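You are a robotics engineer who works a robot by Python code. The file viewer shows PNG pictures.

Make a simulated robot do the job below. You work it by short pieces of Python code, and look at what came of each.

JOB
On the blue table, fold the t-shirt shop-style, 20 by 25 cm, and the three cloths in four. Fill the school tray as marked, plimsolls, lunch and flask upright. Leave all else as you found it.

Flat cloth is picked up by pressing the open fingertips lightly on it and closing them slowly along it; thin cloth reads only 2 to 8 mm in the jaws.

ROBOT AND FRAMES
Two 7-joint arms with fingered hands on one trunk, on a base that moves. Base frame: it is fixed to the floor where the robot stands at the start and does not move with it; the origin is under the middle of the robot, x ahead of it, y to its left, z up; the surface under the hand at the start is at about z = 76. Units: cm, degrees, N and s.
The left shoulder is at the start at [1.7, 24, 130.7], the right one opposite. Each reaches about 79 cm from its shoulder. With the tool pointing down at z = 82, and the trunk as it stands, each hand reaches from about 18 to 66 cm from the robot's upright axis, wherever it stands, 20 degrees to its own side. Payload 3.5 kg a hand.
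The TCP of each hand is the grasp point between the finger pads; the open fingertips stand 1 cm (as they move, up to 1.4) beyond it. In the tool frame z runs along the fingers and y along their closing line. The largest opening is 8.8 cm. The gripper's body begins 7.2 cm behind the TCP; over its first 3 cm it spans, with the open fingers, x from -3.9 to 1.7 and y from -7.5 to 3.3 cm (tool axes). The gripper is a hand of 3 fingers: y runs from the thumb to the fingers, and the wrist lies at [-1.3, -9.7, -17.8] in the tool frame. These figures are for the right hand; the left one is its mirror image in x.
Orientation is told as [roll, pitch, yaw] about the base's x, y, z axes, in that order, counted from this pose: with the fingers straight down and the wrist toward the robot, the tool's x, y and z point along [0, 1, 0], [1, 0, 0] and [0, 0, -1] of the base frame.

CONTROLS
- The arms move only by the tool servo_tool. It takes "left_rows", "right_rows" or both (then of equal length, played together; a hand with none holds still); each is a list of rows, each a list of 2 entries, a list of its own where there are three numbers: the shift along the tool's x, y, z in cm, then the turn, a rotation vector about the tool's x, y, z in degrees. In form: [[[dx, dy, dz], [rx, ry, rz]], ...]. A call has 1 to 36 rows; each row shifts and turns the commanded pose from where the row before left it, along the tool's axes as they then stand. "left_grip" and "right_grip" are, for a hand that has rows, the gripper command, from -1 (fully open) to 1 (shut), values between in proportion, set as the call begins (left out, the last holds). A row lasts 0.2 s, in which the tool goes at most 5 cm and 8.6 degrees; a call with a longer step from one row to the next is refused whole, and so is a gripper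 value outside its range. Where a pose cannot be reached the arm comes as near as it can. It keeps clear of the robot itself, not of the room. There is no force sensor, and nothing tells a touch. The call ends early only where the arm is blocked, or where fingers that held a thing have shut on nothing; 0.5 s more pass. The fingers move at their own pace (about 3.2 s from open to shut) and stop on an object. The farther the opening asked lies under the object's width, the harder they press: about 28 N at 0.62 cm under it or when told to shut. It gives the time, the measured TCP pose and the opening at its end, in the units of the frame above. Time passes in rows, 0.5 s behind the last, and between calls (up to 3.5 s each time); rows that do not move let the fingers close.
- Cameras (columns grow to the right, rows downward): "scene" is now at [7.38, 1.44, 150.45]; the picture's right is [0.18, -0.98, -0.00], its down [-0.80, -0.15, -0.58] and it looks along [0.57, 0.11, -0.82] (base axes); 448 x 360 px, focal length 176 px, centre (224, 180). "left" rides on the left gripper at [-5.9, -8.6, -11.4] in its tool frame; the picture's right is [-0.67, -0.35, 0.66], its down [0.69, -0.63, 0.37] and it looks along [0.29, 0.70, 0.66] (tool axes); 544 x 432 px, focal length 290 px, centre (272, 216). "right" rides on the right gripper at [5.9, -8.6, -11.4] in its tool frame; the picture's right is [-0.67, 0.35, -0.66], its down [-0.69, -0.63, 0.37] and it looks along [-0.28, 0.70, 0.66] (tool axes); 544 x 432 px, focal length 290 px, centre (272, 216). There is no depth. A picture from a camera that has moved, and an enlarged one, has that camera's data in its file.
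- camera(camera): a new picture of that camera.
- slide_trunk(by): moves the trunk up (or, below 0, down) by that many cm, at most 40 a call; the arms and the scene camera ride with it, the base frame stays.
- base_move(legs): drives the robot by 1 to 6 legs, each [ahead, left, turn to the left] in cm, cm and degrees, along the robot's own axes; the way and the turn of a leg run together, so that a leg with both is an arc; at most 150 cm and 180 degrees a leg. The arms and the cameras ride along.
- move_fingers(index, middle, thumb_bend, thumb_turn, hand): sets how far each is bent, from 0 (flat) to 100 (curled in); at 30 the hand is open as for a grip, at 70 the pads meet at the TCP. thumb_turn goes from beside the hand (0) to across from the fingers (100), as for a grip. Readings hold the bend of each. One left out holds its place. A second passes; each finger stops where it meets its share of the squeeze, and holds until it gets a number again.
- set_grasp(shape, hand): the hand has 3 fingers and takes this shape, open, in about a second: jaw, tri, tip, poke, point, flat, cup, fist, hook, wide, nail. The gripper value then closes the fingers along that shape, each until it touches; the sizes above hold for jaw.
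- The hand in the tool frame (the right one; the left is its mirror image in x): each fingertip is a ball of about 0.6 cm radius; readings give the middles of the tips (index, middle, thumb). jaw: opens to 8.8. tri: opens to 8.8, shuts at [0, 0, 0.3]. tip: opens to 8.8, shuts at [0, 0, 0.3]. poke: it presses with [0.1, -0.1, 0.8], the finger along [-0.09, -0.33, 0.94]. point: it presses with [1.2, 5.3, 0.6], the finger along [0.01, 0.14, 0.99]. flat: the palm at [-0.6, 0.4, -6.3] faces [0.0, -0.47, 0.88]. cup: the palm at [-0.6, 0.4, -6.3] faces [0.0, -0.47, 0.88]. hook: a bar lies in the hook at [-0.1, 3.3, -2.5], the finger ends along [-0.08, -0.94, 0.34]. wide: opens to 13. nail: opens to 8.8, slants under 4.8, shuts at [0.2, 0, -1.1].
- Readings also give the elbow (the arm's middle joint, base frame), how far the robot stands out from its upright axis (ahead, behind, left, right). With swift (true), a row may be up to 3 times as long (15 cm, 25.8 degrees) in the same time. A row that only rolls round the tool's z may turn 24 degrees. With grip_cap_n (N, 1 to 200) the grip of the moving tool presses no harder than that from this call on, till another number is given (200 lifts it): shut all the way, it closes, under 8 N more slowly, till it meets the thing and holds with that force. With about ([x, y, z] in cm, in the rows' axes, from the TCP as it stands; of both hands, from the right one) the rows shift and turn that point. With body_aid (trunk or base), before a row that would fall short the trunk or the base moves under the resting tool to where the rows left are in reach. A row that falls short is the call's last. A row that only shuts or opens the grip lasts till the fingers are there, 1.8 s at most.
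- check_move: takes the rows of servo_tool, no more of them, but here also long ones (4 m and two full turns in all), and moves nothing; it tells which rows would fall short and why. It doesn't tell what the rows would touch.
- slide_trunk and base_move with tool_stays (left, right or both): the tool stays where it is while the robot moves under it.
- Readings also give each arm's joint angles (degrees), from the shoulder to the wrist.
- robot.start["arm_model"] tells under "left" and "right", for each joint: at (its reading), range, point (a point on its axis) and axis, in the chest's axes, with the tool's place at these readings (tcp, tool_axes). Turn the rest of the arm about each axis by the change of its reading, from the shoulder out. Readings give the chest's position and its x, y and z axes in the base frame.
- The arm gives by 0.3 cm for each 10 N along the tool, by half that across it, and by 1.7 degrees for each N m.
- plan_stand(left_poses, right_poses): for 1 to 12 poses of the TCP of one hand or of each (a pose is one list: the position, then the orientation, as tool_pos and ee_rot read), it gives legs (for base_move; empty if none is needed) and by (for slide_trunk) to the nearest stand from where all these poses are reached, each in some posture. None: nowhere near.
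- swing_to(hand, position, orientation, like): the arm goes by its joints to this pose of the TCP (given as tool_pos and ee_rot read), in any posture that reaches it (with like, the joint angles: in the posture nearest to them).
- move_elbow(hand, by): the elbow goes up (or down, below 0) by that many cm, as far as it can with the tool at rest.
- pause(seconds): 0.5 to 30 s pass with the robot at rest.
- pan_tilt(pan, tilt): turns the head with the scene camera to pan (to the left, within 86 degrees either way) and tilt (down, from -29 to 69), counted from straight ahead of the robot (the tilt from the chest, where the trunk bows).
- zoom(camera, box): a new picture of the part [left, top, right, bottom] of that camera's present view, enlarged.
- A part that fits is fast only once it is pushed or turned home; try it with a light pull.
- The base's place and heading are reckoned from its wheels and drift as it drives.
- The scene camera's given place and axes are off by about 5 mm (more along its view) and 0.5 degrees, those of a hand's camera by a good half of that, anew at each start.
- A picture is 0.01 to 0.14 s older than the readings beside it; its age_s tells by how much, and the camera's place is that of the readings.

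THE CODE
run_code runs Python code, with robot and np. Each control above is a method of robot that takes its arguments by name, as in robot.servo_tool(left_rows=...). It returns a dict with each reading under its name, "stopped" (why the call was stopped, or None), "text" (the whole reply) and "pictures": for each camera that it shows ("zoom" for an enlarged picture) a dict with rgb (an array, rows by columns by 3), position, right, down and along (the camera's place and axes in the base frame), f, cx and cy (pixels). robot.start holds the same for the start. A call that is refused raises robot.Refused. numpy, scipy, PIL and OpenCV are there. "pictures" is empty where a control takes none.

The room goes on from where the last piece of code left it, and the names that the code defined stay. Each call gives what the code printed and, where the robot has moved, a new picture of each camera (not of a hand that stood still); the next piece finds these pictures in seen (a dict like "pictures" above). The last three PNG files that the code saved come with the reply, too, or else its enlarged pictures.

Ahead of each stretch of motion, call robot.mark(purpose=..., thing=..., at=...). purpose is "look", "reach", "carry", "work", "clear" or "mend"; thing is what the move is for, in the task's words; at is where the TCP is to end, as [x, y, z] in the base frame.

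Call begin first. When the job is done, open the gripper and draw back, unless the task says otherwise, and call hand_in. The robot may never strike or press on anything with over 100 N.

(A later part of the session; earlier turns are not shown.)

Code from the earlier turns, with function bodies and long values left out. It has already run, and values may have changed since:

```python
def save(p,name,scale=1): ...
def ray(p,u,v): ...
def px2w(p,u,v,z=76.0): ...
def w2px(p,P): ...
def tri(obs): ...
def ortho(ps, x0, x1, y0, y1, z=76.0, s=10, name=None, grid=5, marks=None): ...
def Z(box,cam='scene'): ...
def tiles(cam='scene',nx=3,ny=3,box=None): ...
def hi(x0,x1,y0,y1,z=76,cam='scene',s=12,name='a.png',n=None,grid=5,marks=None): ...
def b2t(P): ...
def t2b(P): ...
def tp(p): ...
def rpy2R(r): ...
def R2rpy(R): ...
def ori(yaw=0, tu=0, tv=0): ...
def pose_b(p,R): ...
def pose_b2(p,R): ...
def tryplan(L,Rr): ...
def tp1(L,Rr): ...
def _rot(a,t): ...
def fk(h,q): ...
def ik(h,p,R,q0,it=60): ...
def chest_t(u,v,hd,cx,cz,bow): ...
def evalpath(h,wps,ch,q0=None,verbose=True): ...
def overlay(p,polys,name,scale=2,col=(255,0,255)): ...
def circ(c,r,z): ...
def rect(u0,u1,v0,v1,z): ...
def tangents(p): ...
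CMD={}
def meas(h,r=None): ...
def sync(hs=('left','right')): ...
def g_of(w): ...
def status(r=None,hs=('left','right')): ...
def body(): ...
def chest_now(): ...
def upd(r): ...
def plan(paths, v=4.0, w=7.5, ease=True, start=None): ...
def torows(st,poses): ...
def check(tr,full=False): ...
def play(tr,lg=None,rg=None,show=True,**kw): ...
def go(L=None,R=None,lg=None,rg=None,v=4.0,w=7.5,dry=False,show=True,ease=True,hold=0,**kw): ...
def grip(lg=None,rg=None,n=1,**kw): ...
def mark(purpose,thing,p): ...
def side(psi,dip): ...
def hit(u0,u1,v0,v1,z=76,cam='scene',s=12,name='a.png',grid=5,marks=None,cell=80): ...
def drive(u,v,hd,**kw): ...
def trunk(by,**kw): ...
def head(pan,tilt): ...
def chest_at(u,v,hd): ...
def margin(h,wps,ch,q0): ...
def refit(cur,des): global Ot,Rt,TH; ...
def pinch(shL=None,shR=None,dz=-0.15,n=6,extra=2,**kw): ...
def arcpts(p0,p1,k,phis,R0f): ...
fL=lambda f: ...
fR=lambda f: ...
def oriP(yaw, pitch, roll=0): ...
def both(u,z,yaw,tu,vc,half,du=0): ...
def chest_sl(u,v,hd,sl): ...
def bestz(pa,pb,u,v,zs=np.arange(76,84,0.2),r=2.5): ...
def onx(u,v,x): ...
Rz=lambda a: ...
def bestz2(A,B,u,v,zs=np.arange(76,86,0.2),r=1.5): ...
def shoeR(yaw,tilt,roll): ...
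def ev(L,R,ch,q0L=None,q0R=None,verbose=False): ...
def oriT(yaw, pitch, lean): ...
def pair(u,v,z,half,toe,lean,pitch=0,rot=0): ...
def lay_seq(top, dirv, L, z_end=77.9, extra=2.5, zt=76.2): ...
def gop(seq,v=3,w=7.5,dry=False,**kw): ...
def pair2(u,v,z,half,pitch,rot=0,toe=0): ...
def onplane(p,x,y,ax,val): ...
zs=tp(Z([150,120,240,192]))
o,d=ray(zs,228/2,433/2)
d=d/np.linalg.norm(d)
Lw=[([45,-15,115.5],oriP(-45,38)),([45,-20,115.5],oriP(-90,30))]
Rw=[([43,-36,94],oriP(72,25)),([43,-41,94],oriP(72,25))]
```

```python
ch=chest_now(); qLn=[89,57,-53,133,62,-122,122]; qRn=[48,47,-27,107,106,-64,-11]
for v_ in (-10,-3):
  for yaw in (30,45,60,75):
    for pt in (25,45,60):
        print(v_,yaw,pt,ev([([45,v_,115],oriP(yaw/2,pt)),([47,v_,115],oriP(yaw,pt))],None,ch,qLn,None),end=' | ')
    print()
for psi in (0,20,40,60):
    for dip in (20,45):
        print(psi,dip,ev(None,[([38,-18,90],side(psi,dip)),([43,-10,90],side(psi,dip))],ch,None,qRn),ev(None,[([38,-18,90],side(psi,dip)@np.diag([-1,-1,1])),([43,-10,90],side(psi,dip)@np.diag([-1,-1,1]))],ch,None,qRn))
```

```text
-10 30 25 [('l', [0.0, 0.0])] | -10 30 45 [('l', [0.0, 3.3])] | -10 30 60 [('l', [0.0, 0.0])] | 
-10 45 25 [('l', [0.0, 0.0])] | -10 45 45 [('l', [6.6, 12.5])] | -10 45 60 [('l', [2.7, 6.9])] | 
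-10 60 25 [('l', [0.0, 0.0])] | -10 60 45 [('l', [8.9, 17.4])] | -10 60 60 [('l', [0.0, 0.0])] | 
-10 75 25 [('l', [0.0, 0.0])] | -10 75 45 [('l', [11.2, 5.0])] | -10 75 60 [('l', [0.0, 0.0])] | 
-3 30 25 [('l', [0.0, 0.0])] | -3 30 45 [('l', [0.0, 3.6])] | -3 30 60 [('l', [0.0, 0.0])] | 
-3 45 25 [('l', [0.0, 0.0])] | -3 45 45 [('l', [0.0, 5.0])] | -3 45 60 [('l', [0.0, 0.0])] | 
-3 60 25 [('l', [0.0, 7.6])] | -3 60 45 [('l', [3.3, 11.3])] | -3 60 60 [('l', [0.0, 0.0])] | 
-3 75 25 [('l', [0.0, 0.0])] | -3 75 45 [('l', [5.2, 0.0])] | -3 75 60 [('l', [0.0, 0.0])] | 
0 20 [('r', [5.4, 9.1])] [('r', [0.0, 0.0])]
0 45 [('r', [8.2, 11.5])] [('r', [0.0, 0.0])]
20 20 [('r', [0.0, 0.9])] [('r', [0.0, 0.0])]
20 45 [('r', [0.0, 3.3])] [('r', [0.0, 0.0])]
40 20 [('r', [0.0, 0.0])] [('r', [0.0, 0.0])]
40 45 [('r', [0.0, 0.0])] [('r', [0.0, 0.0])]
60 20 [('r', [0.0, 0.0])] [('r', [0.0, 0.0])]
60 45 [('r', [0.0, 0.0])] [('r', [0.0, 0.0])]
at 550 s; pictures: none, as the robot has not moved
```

```python
for u_,v_ in ((45,-12),(40,-15),(45,-18)):
  for yaw in (-120,-140,-160):
    for pt in (10,30):
        print((u_,v_),yaw,pt,ev([([45,-12,115],oriP(-45,38)),([u_,v_,115],oriP(-90,30)),([u_,v_,115],oriP(yaw,pt))],None,ch,qLn,None),end=' | ')
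    print()
for psi in (90,110,130):
    for dip in (10,35):
        print(psi,dip,ev(None,[([44,-30,90],side(psi,dip)),([44,-20,90],side(psi,dip))],ch,None,qRn),ev(None,[([44,-30,90],side(psi,dip)@np.diag([-1,-1,1])),([44,-20,90],side(psi,dip)@np.diag([-1,-1,1]))],ch,None,qRn))
print(side(90,20).round(2)); print(oriT(0,0,70).round(2))
```

```text
(45, -12) -120 10 [('l', [0.0, 0.0, 3.7])] | (45, -12) -120 30 [('l', [0.0, 0.0, 3.8])] | 
(45, -12) -140 10 [('l', [0.0, 0.0, 8.1])] | (45, -12) -140 30 [('l', [0.0, 0.0, 8.9])] | 
(45, -12) -160 10 [('l', [0.0, 0.0, 12.8])] | (45, -12) -160 30 [('l', [0.0, 0.0, 14.4])] | 
(40, -15) -120 10 [('l', [0.0, 0.0, 4.4])] | (40, -15) -120 30 [('l', [0.0, 0.0, 3.0])] | 
(40, -15) -140 10 [('l', [0.0, 0.0, 6.6])] | (40, -15) -140 30 [('l', [0.0, 0.0, 7.1])] | 
(40, -15) -160 10 [('l', [0.0, 0.0, 10.5])] | (40, -15) -160 30 [('l', [0.0, 0.0, 13.2])] | 
(45, -18) -120 10 [('l', [0.0, 0.0, 1.6])] | (45, -18) -120 30 [('l', [0.0, 0.0, 1.1])] | 
(45, -18) -140 10 [('l', [0.0, 0.0, 6.8])] | (45, -18) -140 30 [('l', [0.0, 0.0, 7.9])] | 
(45, -18) -160 10 [('l', [0.0, 0.0, 10.6])] | (45, -18) -160 30 [('l', [0.0, 0.0, 13.1])] | 
90 10 [('r', [0.0, 0.0])] [('r', [4.4, 0.0])]
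90 35 [('r', [0.0, 0.0])] [('r', [2.6, 0.0])]
110 10 [('r', [0.0, 0.0])] [('r', [14.3, 8.2])]
110 35 [('r', [0.0, 0.0])] [('r', [9.5, 3.8])]
130 10 [('r', [0.0, 0.0])] [('r', [20.6, 11.7])]
130 35 [('r', [0.0, 0.0])] [('r', [10.3, 9.1])]
[[ 0.    1.    0.  ]
 [ 0.34 -0.    0.94]
 [ 0.94  0.   -0.34]]
[[ 0.    1.    0.  ]
 [ 0.34  0.    0.94]
 [ 0.94  0.   -0.34]]
at 550 s; pictures: none, as the robot has not moved
```

```python
Lw=[([44,-15,115.5],oriP(-45,38)),([43,-21,115.3],oriP(-92,30))]
Rw=[([45,-37,94],oriP(72,25)),([50,-42,92],oriP(80,25))]
go(L=Lw,R=Rw,dry=True); go(L=Lw,R=Rw,v=2.5,w=6)
save(Z([150,60,330,204]),'a.png',2)
save(robot.camera(camera='left')['pictures']['left'],'b.png',1.5)
save(robot.camera(camera='right')['pictures']['right'],'c.png',1.5)
```

```text
14 rows: every row is in reach
left fingertips at the last pose, as now bent (base frame): [[44.7, -12.2, 115.1], [46.0, -11.9, 114.9], [45.2, -11.6, 114.8]]
right fingertips at the last pose, as now bent (base frame): [[55.8, -29.1, 92.7], [57.2, -29.0, 92.6], [56.4, -33.2, 90.8]]
left p [ 42.88 -21.05 115.36] dev [-0.12 -0.05  0.06] rdev 0.2 w 0.0 q [ 89  48 -41  86 145 -72 -16] elb [ 28  16 113]
    tips [[42.42, -21.02, 115.12], [43.87, -21.22, 114.89], [43.13, -20.62, 114.86]] bend [71.0, 72.0, 70.0, 100.0]
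right p [ 49.97 -42.07  92.02] dev [-0.03 -0.07  0.02] rdev 0.1 w 3.19 q [ 54  50 -20  72 139 -91 -39] elb [ 20 -63  99]
    tips [[49.77, -39.91, 92.74], [51.23, -40.04, 92.6], [49.65, -43.91, 90.76]] bend [55.0, 55.0, 56.0, 100.0]
at 555 s; pictures: scene, right, left, a.png, b.png, c.png
```

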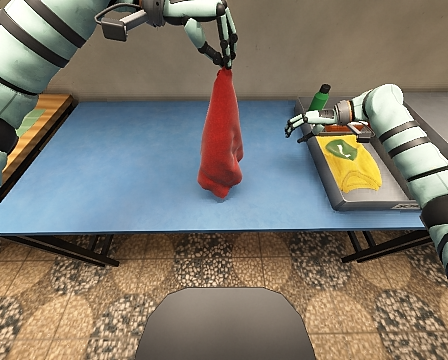

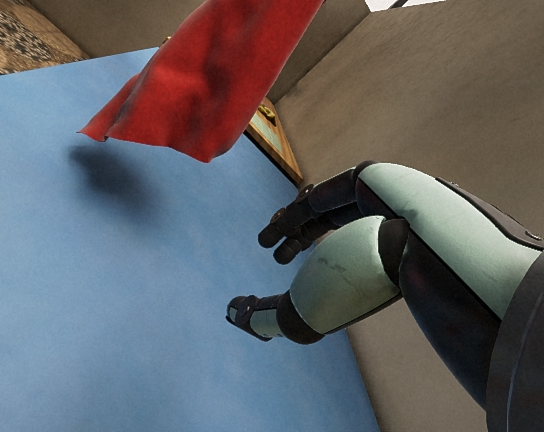

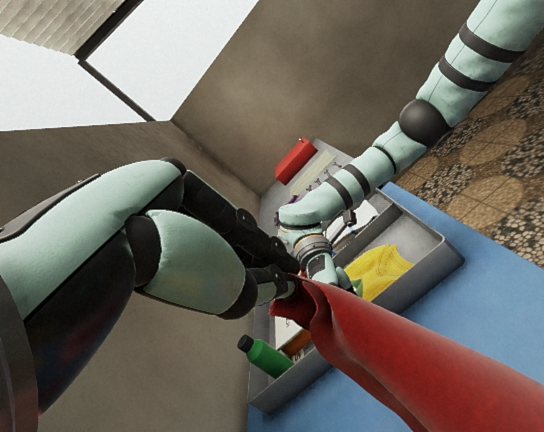

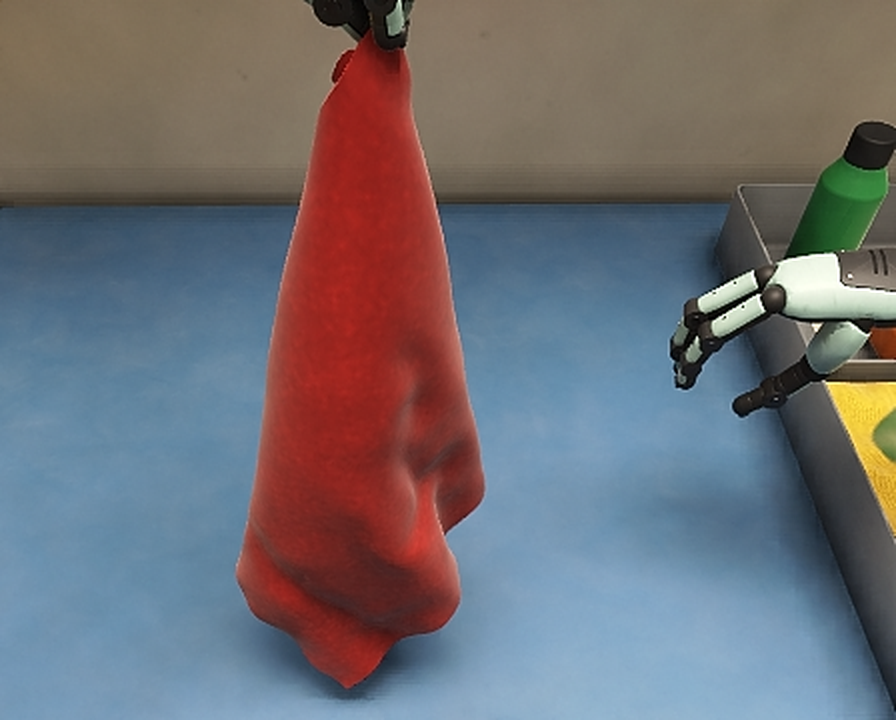

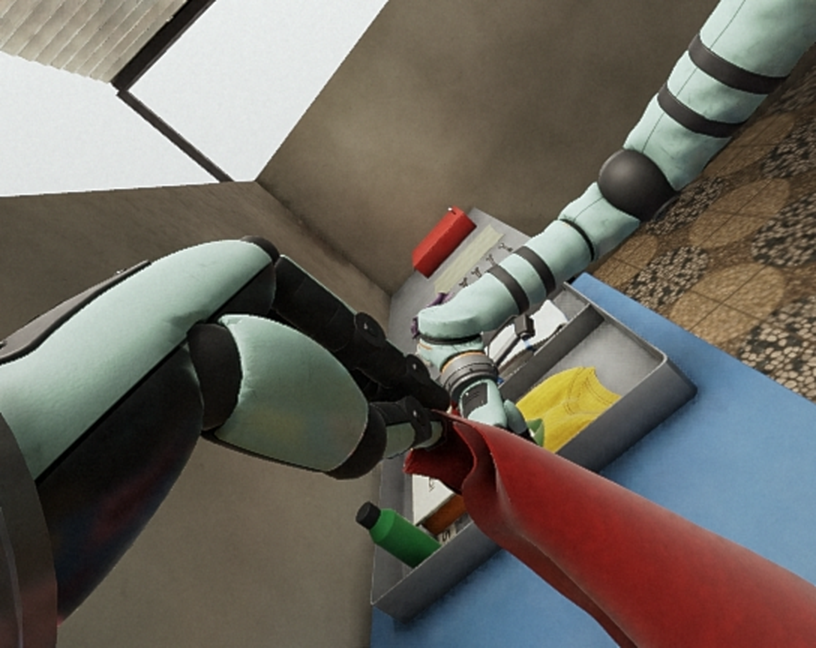

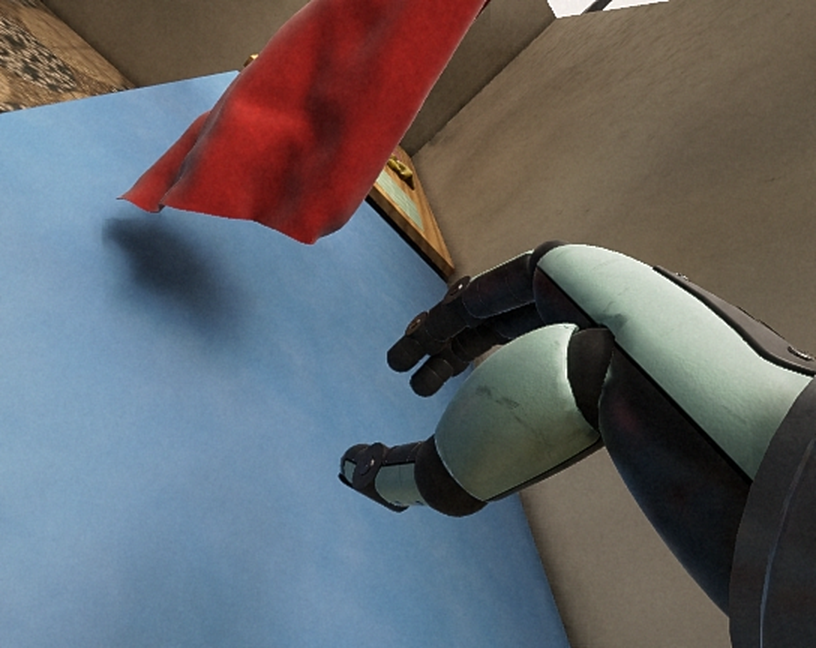

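```python
zr=tp(Z([150,70,300,190],'right')); save(zr,'a.png',1.6)
zs=tp(Z([210,130,260,170])); save(zs,'b.png',2)
print(np.round(zr['position'],1),np.round(zs['position'],1))
```

```text
[ 42.  -53.4  98.8] [  8.5 -20.4 130.2]
at 557 s; pictures: a.png, b.png
```

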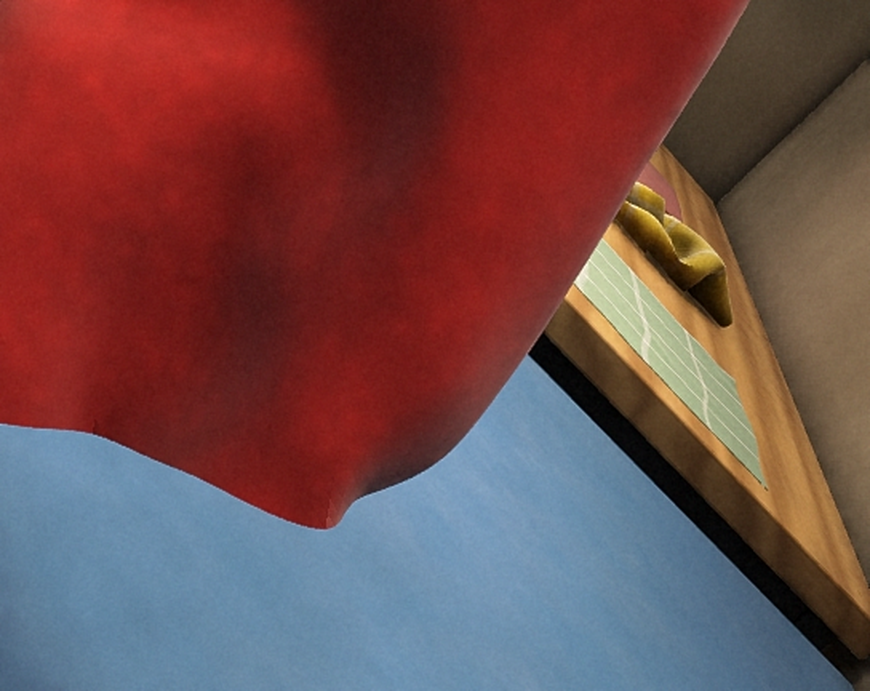

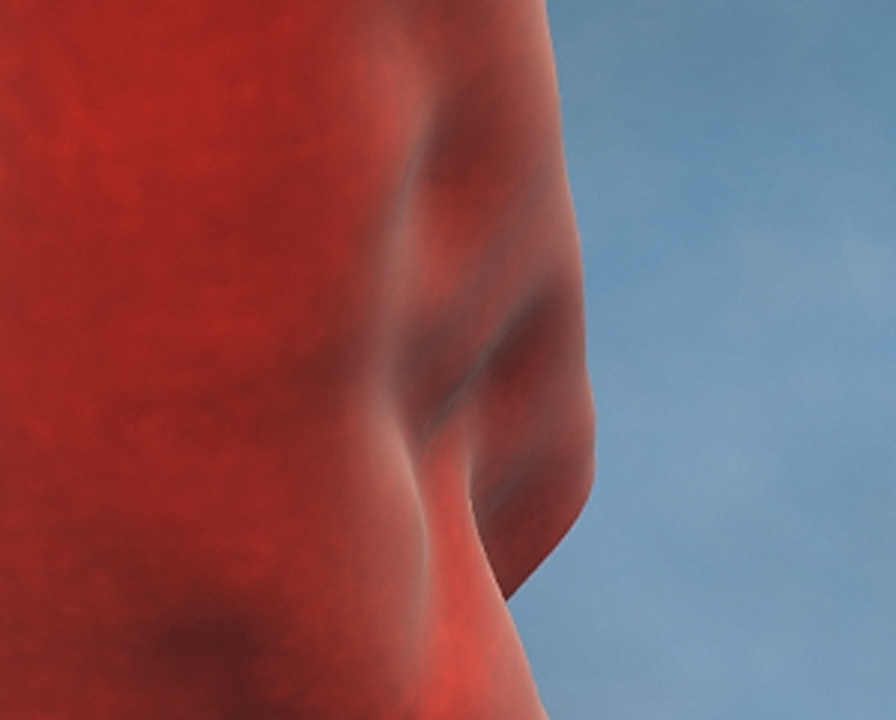

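```python
import inspect
status()
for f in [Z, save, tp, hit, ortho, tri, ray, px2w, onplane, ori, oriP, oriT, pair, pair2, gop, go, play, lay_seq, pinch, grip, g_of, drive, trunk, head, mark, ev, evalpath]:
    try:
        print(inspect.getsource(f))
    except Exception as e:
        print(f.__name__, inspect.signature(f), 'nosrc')
```

```text
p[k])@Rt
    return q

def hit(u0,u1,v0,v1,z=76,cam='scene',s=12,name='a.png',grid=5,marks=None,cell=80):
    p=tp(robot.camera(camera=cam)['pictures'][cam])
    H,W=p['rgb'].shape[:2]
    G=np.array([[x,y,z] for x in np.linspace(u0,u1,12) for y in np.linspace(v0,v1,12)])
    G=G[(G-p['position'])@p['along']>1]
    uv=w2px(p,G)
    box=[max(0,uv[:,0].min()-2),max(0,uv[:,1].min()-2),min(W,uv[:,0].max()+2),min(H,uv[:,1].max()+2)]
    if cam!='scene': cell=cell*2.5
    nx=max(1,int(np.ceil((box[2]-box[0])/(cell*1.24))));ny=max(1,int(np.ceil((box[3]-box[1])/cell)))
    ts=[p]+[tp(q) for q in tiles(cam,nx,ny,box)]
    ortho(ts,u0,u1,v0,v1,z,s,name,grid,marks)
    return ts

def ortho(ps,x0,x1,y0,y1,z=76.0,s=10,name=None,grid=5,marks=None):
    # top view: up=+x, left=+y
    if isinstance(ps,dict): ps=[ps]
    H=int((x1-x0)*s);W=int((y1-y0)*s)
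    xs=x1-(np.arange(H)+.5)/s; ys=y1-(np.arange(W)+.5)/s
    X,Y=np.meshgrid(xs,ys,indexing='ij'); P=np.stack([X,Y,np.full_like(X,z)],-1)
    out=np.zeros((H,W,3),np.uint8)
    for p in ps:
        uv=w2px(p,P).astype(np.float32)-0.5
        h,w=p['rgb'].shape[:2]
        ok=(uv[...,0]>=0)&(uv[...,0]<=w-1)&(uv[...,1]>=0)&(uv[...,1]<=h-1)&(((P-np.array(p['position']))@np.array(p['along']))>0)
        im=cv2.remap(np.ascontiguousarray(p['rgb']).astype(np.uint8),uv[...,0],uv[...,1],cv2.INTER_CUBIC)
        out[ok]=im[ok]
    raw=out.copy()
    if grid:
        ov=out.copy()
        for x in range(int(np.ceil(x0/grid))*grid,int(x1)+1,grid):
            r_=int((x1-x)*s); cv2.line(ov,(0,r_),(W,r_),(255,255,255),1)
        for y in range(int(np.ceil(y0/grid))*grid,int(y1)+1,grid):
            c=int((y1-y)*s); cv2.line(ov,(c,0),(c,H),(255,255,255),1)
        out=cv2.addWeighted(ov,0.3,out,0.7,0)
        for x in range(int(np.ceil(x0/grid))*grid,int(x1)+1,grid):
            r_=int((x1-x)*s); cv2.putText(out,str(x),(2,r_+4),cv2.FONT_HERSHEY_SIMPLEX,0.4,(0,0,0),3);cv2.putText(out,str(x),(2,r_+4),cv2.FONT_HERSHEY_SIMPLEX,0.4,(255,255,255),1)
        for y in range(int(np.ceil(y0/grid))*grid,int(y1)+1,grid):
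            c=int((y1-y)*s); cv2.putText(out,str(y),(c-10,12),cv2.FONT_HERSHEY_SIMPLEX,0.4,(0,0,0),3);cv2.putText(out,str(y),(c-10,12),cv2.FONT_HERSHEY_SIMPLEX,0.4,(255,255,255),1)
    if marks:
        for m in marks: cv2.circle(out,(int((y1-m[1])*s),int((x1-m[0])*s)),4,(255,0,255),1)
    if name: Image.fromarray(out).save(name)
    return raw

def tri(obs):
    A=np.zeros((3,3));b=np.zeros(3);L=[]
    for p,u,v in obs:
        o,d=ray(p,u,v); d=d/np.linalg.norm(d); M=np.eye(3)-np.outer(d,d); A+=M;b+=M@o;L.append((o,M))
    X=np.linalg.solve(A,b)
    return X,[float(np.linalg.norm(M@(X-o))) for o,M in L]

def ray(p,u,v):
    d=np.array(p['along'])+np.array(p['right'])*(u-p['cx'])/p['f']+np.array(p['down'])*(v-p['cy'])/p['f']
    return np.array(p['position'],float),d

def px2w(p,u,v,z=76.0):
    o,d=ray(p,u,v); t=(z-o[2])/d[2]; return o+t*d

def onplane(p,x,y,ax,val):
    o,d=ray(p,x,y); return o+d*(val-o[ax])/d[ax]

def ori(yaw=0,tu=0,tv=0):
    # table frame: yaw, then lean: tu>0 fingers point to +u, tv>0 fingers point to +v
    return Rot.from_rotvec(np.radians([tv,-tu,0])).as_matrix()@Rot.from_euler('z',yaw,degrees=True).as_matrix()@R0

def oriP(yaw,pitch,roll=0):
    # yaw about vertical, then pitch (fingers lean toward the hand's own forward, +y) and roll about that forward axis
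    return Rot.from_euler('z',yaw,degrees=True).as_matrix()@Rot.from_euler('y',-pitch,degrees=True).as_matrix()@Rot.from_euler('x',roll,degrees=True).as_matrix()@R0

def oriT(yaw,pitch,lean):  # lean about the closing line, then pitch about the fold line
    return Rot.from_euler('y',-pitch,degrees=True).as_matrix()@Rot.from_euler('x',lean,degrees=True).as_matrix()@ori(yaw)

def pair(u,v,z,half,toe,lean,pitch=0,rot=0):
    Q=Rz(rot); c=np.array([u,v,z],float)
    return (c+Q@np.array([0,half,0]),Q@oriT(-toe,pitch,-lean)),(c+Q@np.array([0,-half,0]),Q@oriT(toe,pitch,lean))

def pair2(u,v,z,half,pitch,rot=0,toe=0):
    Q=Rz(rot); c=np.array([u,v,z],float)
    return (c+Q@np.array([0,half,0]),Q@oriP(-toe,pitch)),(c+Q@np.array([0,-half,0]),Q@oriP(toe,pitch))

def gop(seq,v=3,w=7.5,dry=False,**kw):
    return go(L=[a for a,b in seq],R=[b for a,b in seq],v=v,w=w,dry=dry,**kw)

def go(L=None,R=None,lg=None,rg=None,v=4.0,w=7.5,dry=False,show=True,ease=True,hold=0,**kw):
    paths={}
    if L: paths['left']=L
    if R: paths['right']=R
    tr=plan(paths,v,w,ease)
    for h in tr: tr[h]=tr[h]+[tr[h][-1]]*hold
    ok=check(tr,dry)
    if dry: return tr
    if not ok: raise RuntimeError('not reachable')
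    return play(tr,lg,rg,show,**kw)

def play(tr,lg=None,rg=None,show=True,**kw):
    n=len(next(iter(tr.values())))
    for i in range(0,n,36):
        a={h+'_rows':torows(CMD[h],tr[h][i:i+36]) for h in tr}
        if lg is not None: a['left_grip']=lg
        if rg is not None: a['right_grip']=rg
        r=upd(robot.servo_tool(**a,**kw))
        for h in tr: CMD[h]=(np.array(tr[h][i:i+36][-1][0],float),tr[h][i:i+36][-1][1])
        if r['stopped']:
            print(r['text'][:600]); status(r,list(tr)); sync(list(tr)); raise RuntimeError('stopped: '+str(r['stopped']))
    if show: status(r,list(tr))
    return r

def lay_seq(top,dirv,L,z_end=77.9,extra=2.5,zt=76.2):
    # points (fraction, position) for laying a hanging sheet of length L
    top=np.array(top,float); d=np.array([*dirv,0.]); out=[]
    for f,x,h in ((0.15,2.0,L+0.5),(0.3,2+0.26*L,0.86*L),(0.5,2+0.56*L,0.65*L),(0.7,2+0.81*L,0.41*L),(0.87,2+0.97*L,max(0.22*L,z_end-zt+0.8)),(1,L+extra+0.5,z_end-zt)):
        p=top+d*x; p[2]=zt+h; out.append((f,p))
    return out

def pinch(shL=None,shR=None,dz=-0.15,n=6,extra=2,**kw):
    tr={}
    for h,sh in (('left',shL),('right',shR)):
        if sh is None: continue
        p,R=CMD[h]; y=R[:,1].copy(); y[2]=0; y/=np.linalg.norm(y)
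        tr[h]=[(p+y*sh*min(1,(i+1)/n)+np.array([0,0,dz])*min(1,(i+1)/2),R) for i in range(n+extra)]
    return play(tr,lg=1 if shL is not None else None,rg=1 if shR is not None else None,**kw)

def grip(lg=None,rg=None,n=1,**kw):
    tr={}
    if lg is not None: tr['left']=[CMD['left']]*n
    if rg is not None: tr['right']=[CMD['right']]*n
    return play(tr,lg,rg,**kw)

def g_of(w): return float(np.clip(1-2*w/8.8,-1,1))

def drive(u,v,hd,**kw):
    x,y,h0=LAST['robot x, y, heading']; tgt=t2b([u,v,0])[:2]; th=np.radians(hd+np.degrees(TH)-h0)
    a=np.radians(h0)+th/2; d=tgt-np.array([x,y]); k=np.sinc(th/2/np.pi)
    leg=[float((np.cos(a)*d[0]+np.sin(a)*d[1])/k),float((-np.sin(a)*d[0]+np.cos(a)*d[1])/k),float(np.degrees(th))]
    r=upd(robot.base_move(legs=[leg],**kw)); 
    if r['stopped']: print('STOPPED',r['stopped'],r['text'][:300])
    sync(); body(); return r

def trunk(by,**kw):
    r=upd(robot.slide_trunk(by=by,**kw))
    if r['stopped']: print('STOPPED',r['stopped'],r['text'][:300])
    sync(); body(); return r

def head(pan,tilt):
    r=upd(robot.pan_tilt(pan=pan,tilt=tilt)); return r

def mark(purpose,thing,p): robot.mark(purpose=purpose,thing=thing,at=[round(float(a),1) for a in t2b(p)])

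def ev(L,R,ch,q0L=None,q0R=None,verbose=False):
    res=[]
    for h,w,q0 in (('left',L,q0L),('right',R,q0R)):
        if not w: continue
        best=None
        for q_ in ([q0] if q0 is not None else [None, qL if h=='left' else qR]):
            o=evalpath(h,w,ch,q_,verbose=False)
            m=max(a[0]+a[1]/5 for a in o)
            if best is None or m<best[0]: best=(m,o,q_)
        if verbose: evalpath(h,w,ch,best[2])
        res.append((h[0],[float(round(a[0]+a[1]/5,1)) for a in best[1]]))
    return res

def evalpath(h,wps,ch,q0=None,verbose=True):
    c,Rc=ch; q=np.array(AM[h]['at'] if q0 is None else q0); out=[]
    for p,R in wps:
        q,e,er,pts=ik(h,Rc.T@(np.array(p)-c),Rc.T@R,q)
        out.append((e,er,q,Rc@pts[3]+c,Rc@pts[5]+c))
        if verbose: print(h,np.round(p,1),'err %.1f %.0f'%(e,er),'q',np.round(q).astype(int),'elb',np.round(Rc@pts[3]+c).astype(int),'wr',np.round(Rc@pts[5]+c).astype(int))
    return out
at 557 s; pictures: none, as the robot has not moved
```

```python
status(); body()
pS=tp(robot.camera(camera='scene')['pictures']['scene']); pR=tp(robot.camera(camera='right')['pictures']['right']); pL=tp(robot.camera(camera='left')['pictures']['left'])
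save(pS,'a.png',2.5); save(pR,'b.png',2); save(pL,'c.png',2)
print(pS['position'],pR['position'],pL['position'])
```

```text
left p [ 42.88 -21.05 115.36] dev [-0.12 -0.05  0.06] rdev 0.2 w 0.0 q [ 89  48 -41  86 145 -72 -16] elb [ 28  16 113]
    tips [[42.42, -21.02, 115.12], [43.87, -21.22, 114.89], [43.13, -20.62, 114.86]] bend [71.0, 72.0, 70.0, 100.0]
right p [ 49.97 -42.07  92.02] dev [-0.03 -0.07  0.02] rdev 0.1 w 3.19 q [ 54  50 -20  72 139 -91 -39] elb [ 20 -63  99]
    tips [[49.77, -39.91, 92.74], [51.23, -40.04, 92.6], [49.65, -43.91, 90.76]] bend [55.0, 55.0, 56.0, 100.0]
base(t) [ -8.4 -20. ] hd 0.2 chest [ -5.6 -20.4 111.3] bow 10.7 trunk [-19.1, 26.3] out [63.0, 26.0, 44.0, 50.0] head [-0.1, 45.1] t 554.2
[  8.50711856 -20.43758285 130.15      ] [ 42.0001432  -53.41021242  98.76      ] [ 37.43053066  -7.7366682  121.03      ]
at 557 s; pictures: a.png, b.png, c.png
```

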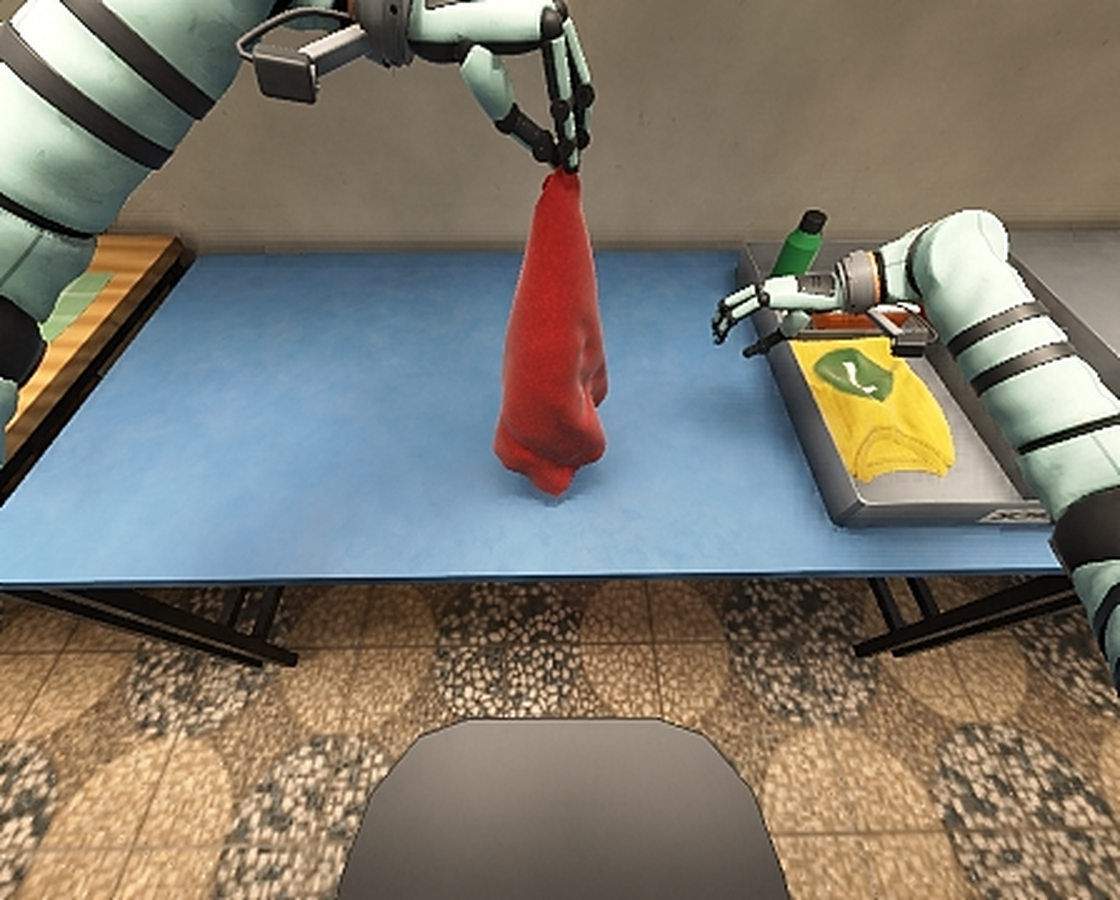

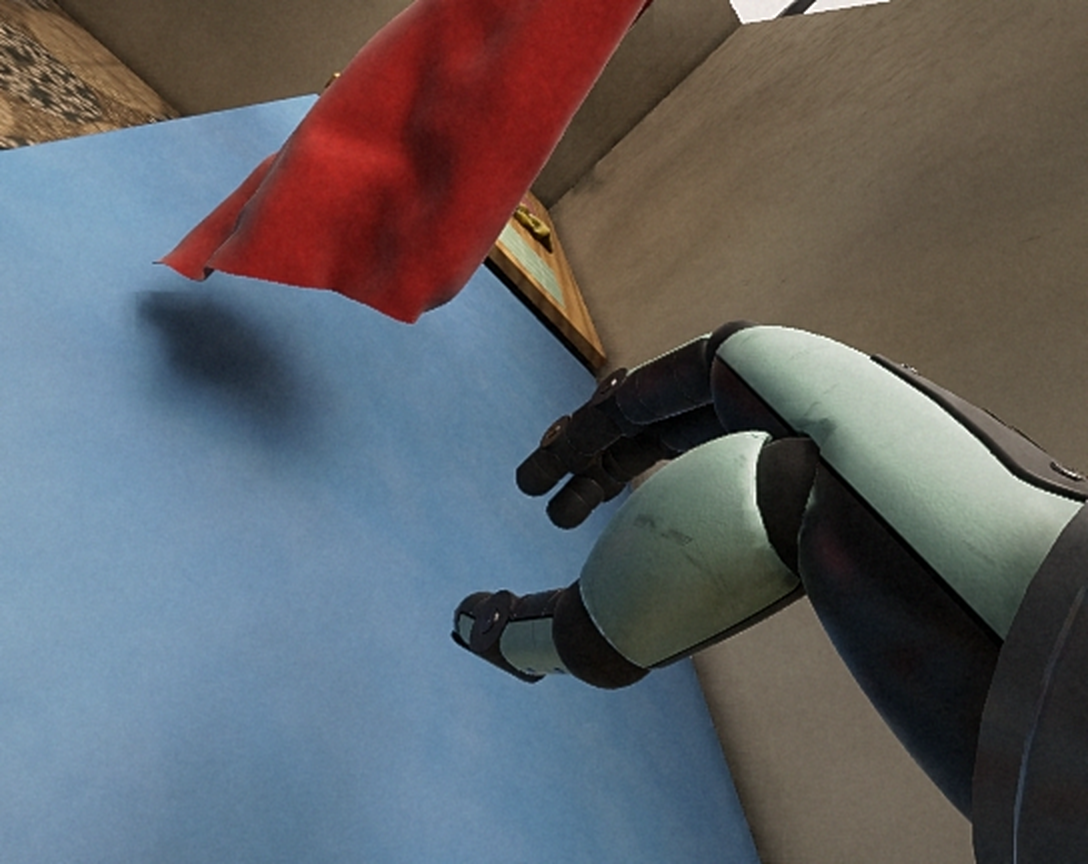

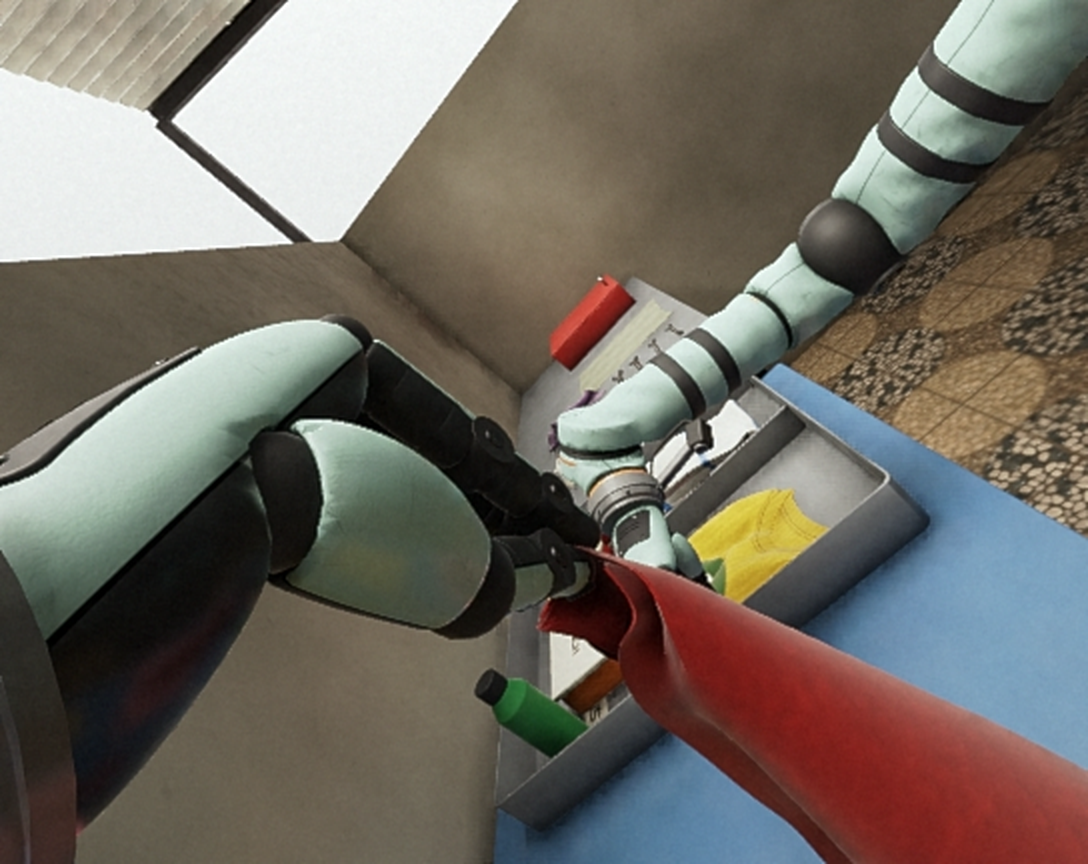

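```python
d=np.array([-0.42,0.906])
top=np.array([54,-25,115.0])
seq=lay_seq(top,d,37.0,z_end=80.0,extra=3.0)
for f,p in seq: print(f,np.round(p,1))
L=[(top,oriP(-98,30))]+[(p,oriP(-98+30*max(0,f-0.4)/0.6,30)) for f,p in seq]
ch=chest_now()
evalpath('left',L,ch,np.array([89,48,-41,86,145,-72,-16.]));
```

```text
0.15 [ 53.2 -23.2 113.7]
0.3 [ 49.1 -14.5 108. ]
0.5 [ 44.5  -4.4 100.2]
0.7 [40.6  4.  91.4]
0.87 [38.1  9.3 84.3]
1 [37.  11.7 80. ]
left [ 54. -25. 115.] err 0.4 0 q [ 111   14   -3    7  125 -112  -37] elb [ 29  -3 120] wr [ 57  -8 125]
left [ 53.2 -23.2 113.7] err 0.4 1 q [ 110   15    8    7  117 -117  -36] elb [ 30  -2 120] wr [ 58  -6 124]
left [ 49.1 -14.5 108. ] err 3.4 9 q [ 103   20   13    7  126 -139  -28] elb [ 31   2 117] wr [ 59   2 119]
left [ 44.5  -4.4 100.2] err 6.5 16 q [  90   28    9    7  151 -162  -19] elb [ 30   8 112] wr [ 59  13 109]
left [40.6  4.  91.4] err 8.0 20 q [  75   36    1    7  162 -162  -29] elb [ 28  14 105] wr [53 25 97]
left [38.1  9.3 84.3] err 7.5 20 q [  62   39   20    7  145 -155  -44] elb [ 24  18 100] wr [46 32 88]
left [37.  11.7 80. ] err 7.0 19 q [  55   40   21    7  140 -144  -57] elb [22 19 98] wr [42 35 84]
at 557 s; pictures: none, as the robot has not moved
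```

```python
d=np.array([-0.44,0.898])
top=np.array([49,-22,114.5])
seq=lay_seq(top,d,36.5,z_end=80.0,extra=3.0)
L=[(top,oriP(-92,30))]+[(p,oriP(-92+35*max(0,f-0.3)/0.7,30-10*f)) for f,p in seq]
evalpath('left',L,ch,np.array([89,48,-41,86,145,-72,-16.]));
Rr=[((50,-42,92),oriP(80,25))]*2+[((50,-40,92),oriP(76,24)),((50,-35,92),oriP(68,21)),((50,-30,91.5),oriP(60,18)),((50,-26,91),oriP(52,15)),((50,-23,90),oriP(45,12))]
evalpath('right',Rr,ch,np.array([54,50,-20,72,139,-91,-39.]));
tr=go(L=L,R=Rr,dry=True)
```

```text
left [ 49.  -22.  114.5] err 0.0 0 q [ 92  38 -40  66 146 -82 -23] elb [ 30  10 113] wr [ 51  -5 125]
left [ 48.1 -20.2 113.2] err 0.0 0 q [ 89  40 -38  71 145 -84 -21] elb [ 29  12 111] wr [ 50  -3 124]
left [ 43.9 -11.7 107.6] err 0.0 0 q [ 72  53 -32  89 147 -84 -22] elb [ 25  20 107] wr [ 46   5 119]
left [39.1 -1.8 99.9] err 0.0 0 q [ 45  68 -19 106 144 -75 -28] elb [ 15  29 104] wr [ 38  14 112]
left [35.1  6.3 91.2] err 0.0 0 q [ 15  73  -5 111 140 -66 -41] elb [  5  32 102] wr [ 31  22 104]
left [32.5 11.6 84.2] err 0.0 0 q [ -1  69   3 109 135 -62 -49] elb [ -1  32 100] wr [27 26 97]
left [31.4 13.9 80. ] err 0.0 0 q [ -7  64   4 107 129 -58 -52] elb [-4 31 98] wr [24 27 93]
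right [ 50 -42  92] err 0.0 0 q [ 54  49 -19  71 138 -92 -39] elb [ 21 -63  99] wr [ 48 -58 104]
right [ 50 -42  92] err 0.0 0 q [ 53  48 -18  71 138 -93 -38] elb [ 21 -62  98] wr [ 48 -58 104]
right [ 50 -40  92] err 0.0 0 q [ 52  47 -18  77 130 -86 -34] elb [ 20 -62  98] wr [ 47 -56 104]
right [ 50 -35  92] err 0.0 0 q [ 52  46 -23  88 114 -73 -20] elb [ 20 -62  97] wr [ 45 -50 105]
right [ 50.  -30.   91.5] err 0.0 0 q [ 56  44 -31  94  96 -66  -2] elb [ 22 -60  98] wr [ 44 -43 105]
right [ 50 -26  91] err 0.0 0 q [ 60  41 -37  97  81 -65  18] elb [ 23 -58  98] wr [ 42 -38 106]
right [ 50 -23  90] err 0.0 0 q [ 63  37 -42  97  71 -70  34] elb [ 25 -55  98] wr [ 42 -33 105]
16 rows: every row is in reach
left fingertips at the last pose, as now bent (base frame): [[26.3, 19.3, 79.7], [27.4, 20.3, 79.6], [26.4, 20.2, 79.5]]
right fingertips at the last pose, as now bent (base frame): [[53.2, -10.5, 90.2], [54.4, -11.3, 90.1], [51.3, -14.5, 89.2]]
at 557 s; pictures: scene
```

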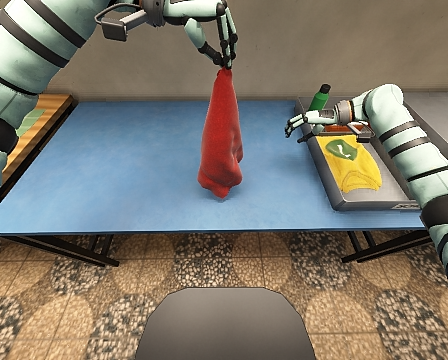

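```python
mark('work','red cloth',L[-1][0])
go(L=L,R=Rr,v=3.2)
ts=hit(25,65,-30,22,z=76.5,s=18,name='a.png')
pR=tp(robot.camera(camera='right')['pictures']['right']); save(pR,'b.png',2)
```

```text
left p [31.43 13.82 80.01] dev [ 0.03 -0.1   0.01] rdev 0.1 w 0.0 q [ -7  72  -2 108 135 -49 -59] elb [ -3  32 101]
    tips [[31.03, 13.44, 79.77], [32.17, 14.31, 79.57], [31.25, 14.25, 79.58]] bend [71.0, 72.0, 70.0, 100.0]
right p [ 50.   -23.09  89.98] dev [-0.   -0.09 -0.02] rdev 0.4 w 3.19 q [ 63  37 -42  97  71 -69  34] elb [ 24 -56  98]
    tips [[51.14, -21.13, 90.22], [52.25, -22.09, 90.06], [48.53, -24.59, 89.17]] bend [55.0, 55.0, 56.0, 100.0]
at 562 s; pictures: scene, right, left, a.png, b.png
```

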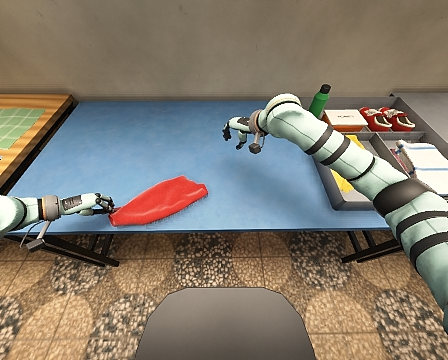

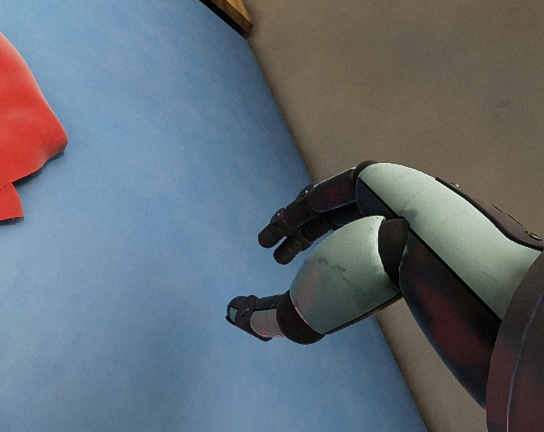

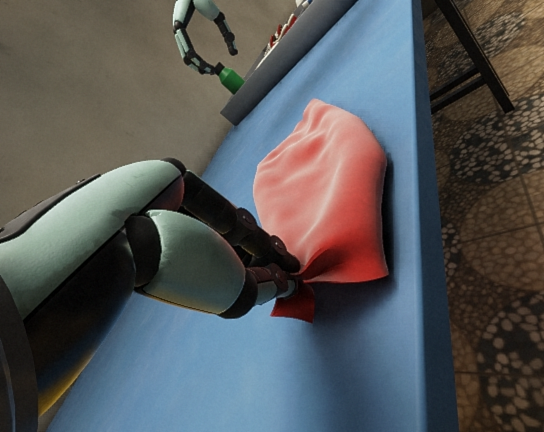

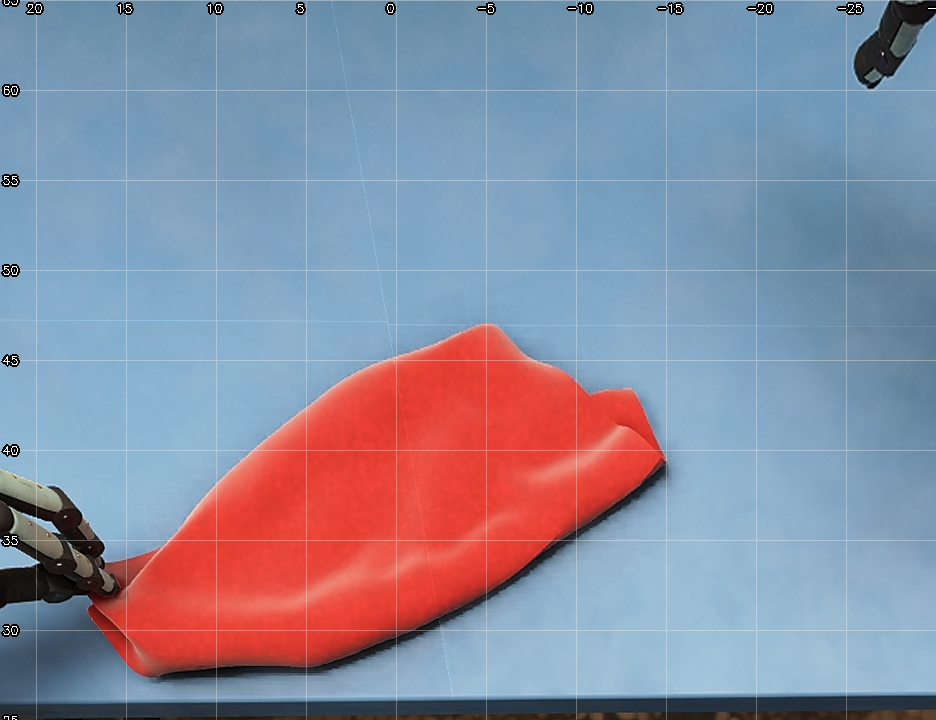

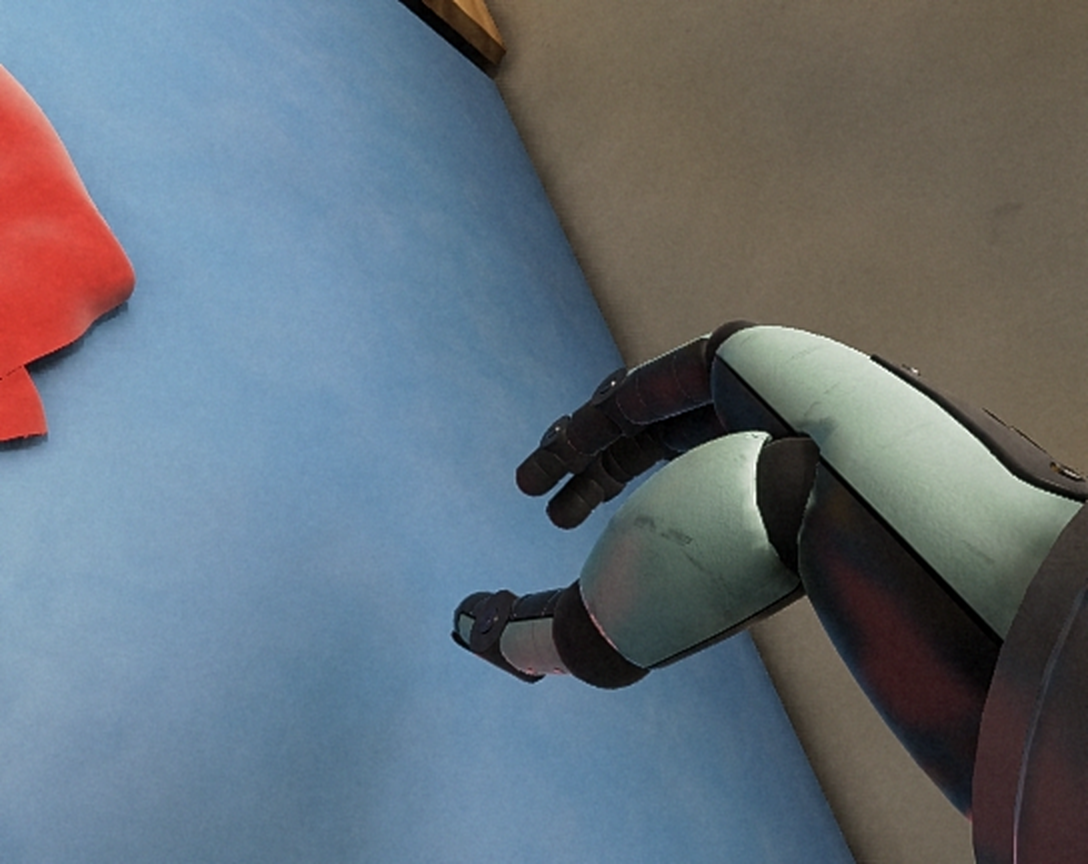

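```python
z1=robot.zoom(camera='right',box=[0,90,150,240])['pictures']['zoom']; save(z1,'a.png',2)
z2=robot.zoom(camera='left',box=[220,80,420,340])['pictures']['zoom']; save(z2,'b.png',2)
z3=robot.zoom(camera='scene',box=[95,160,215,240])['pictures']['zoom']; save(z3,'c.png',2.4)
```

```text
at 562 s; pictures: a.png, b.png, c.png
```

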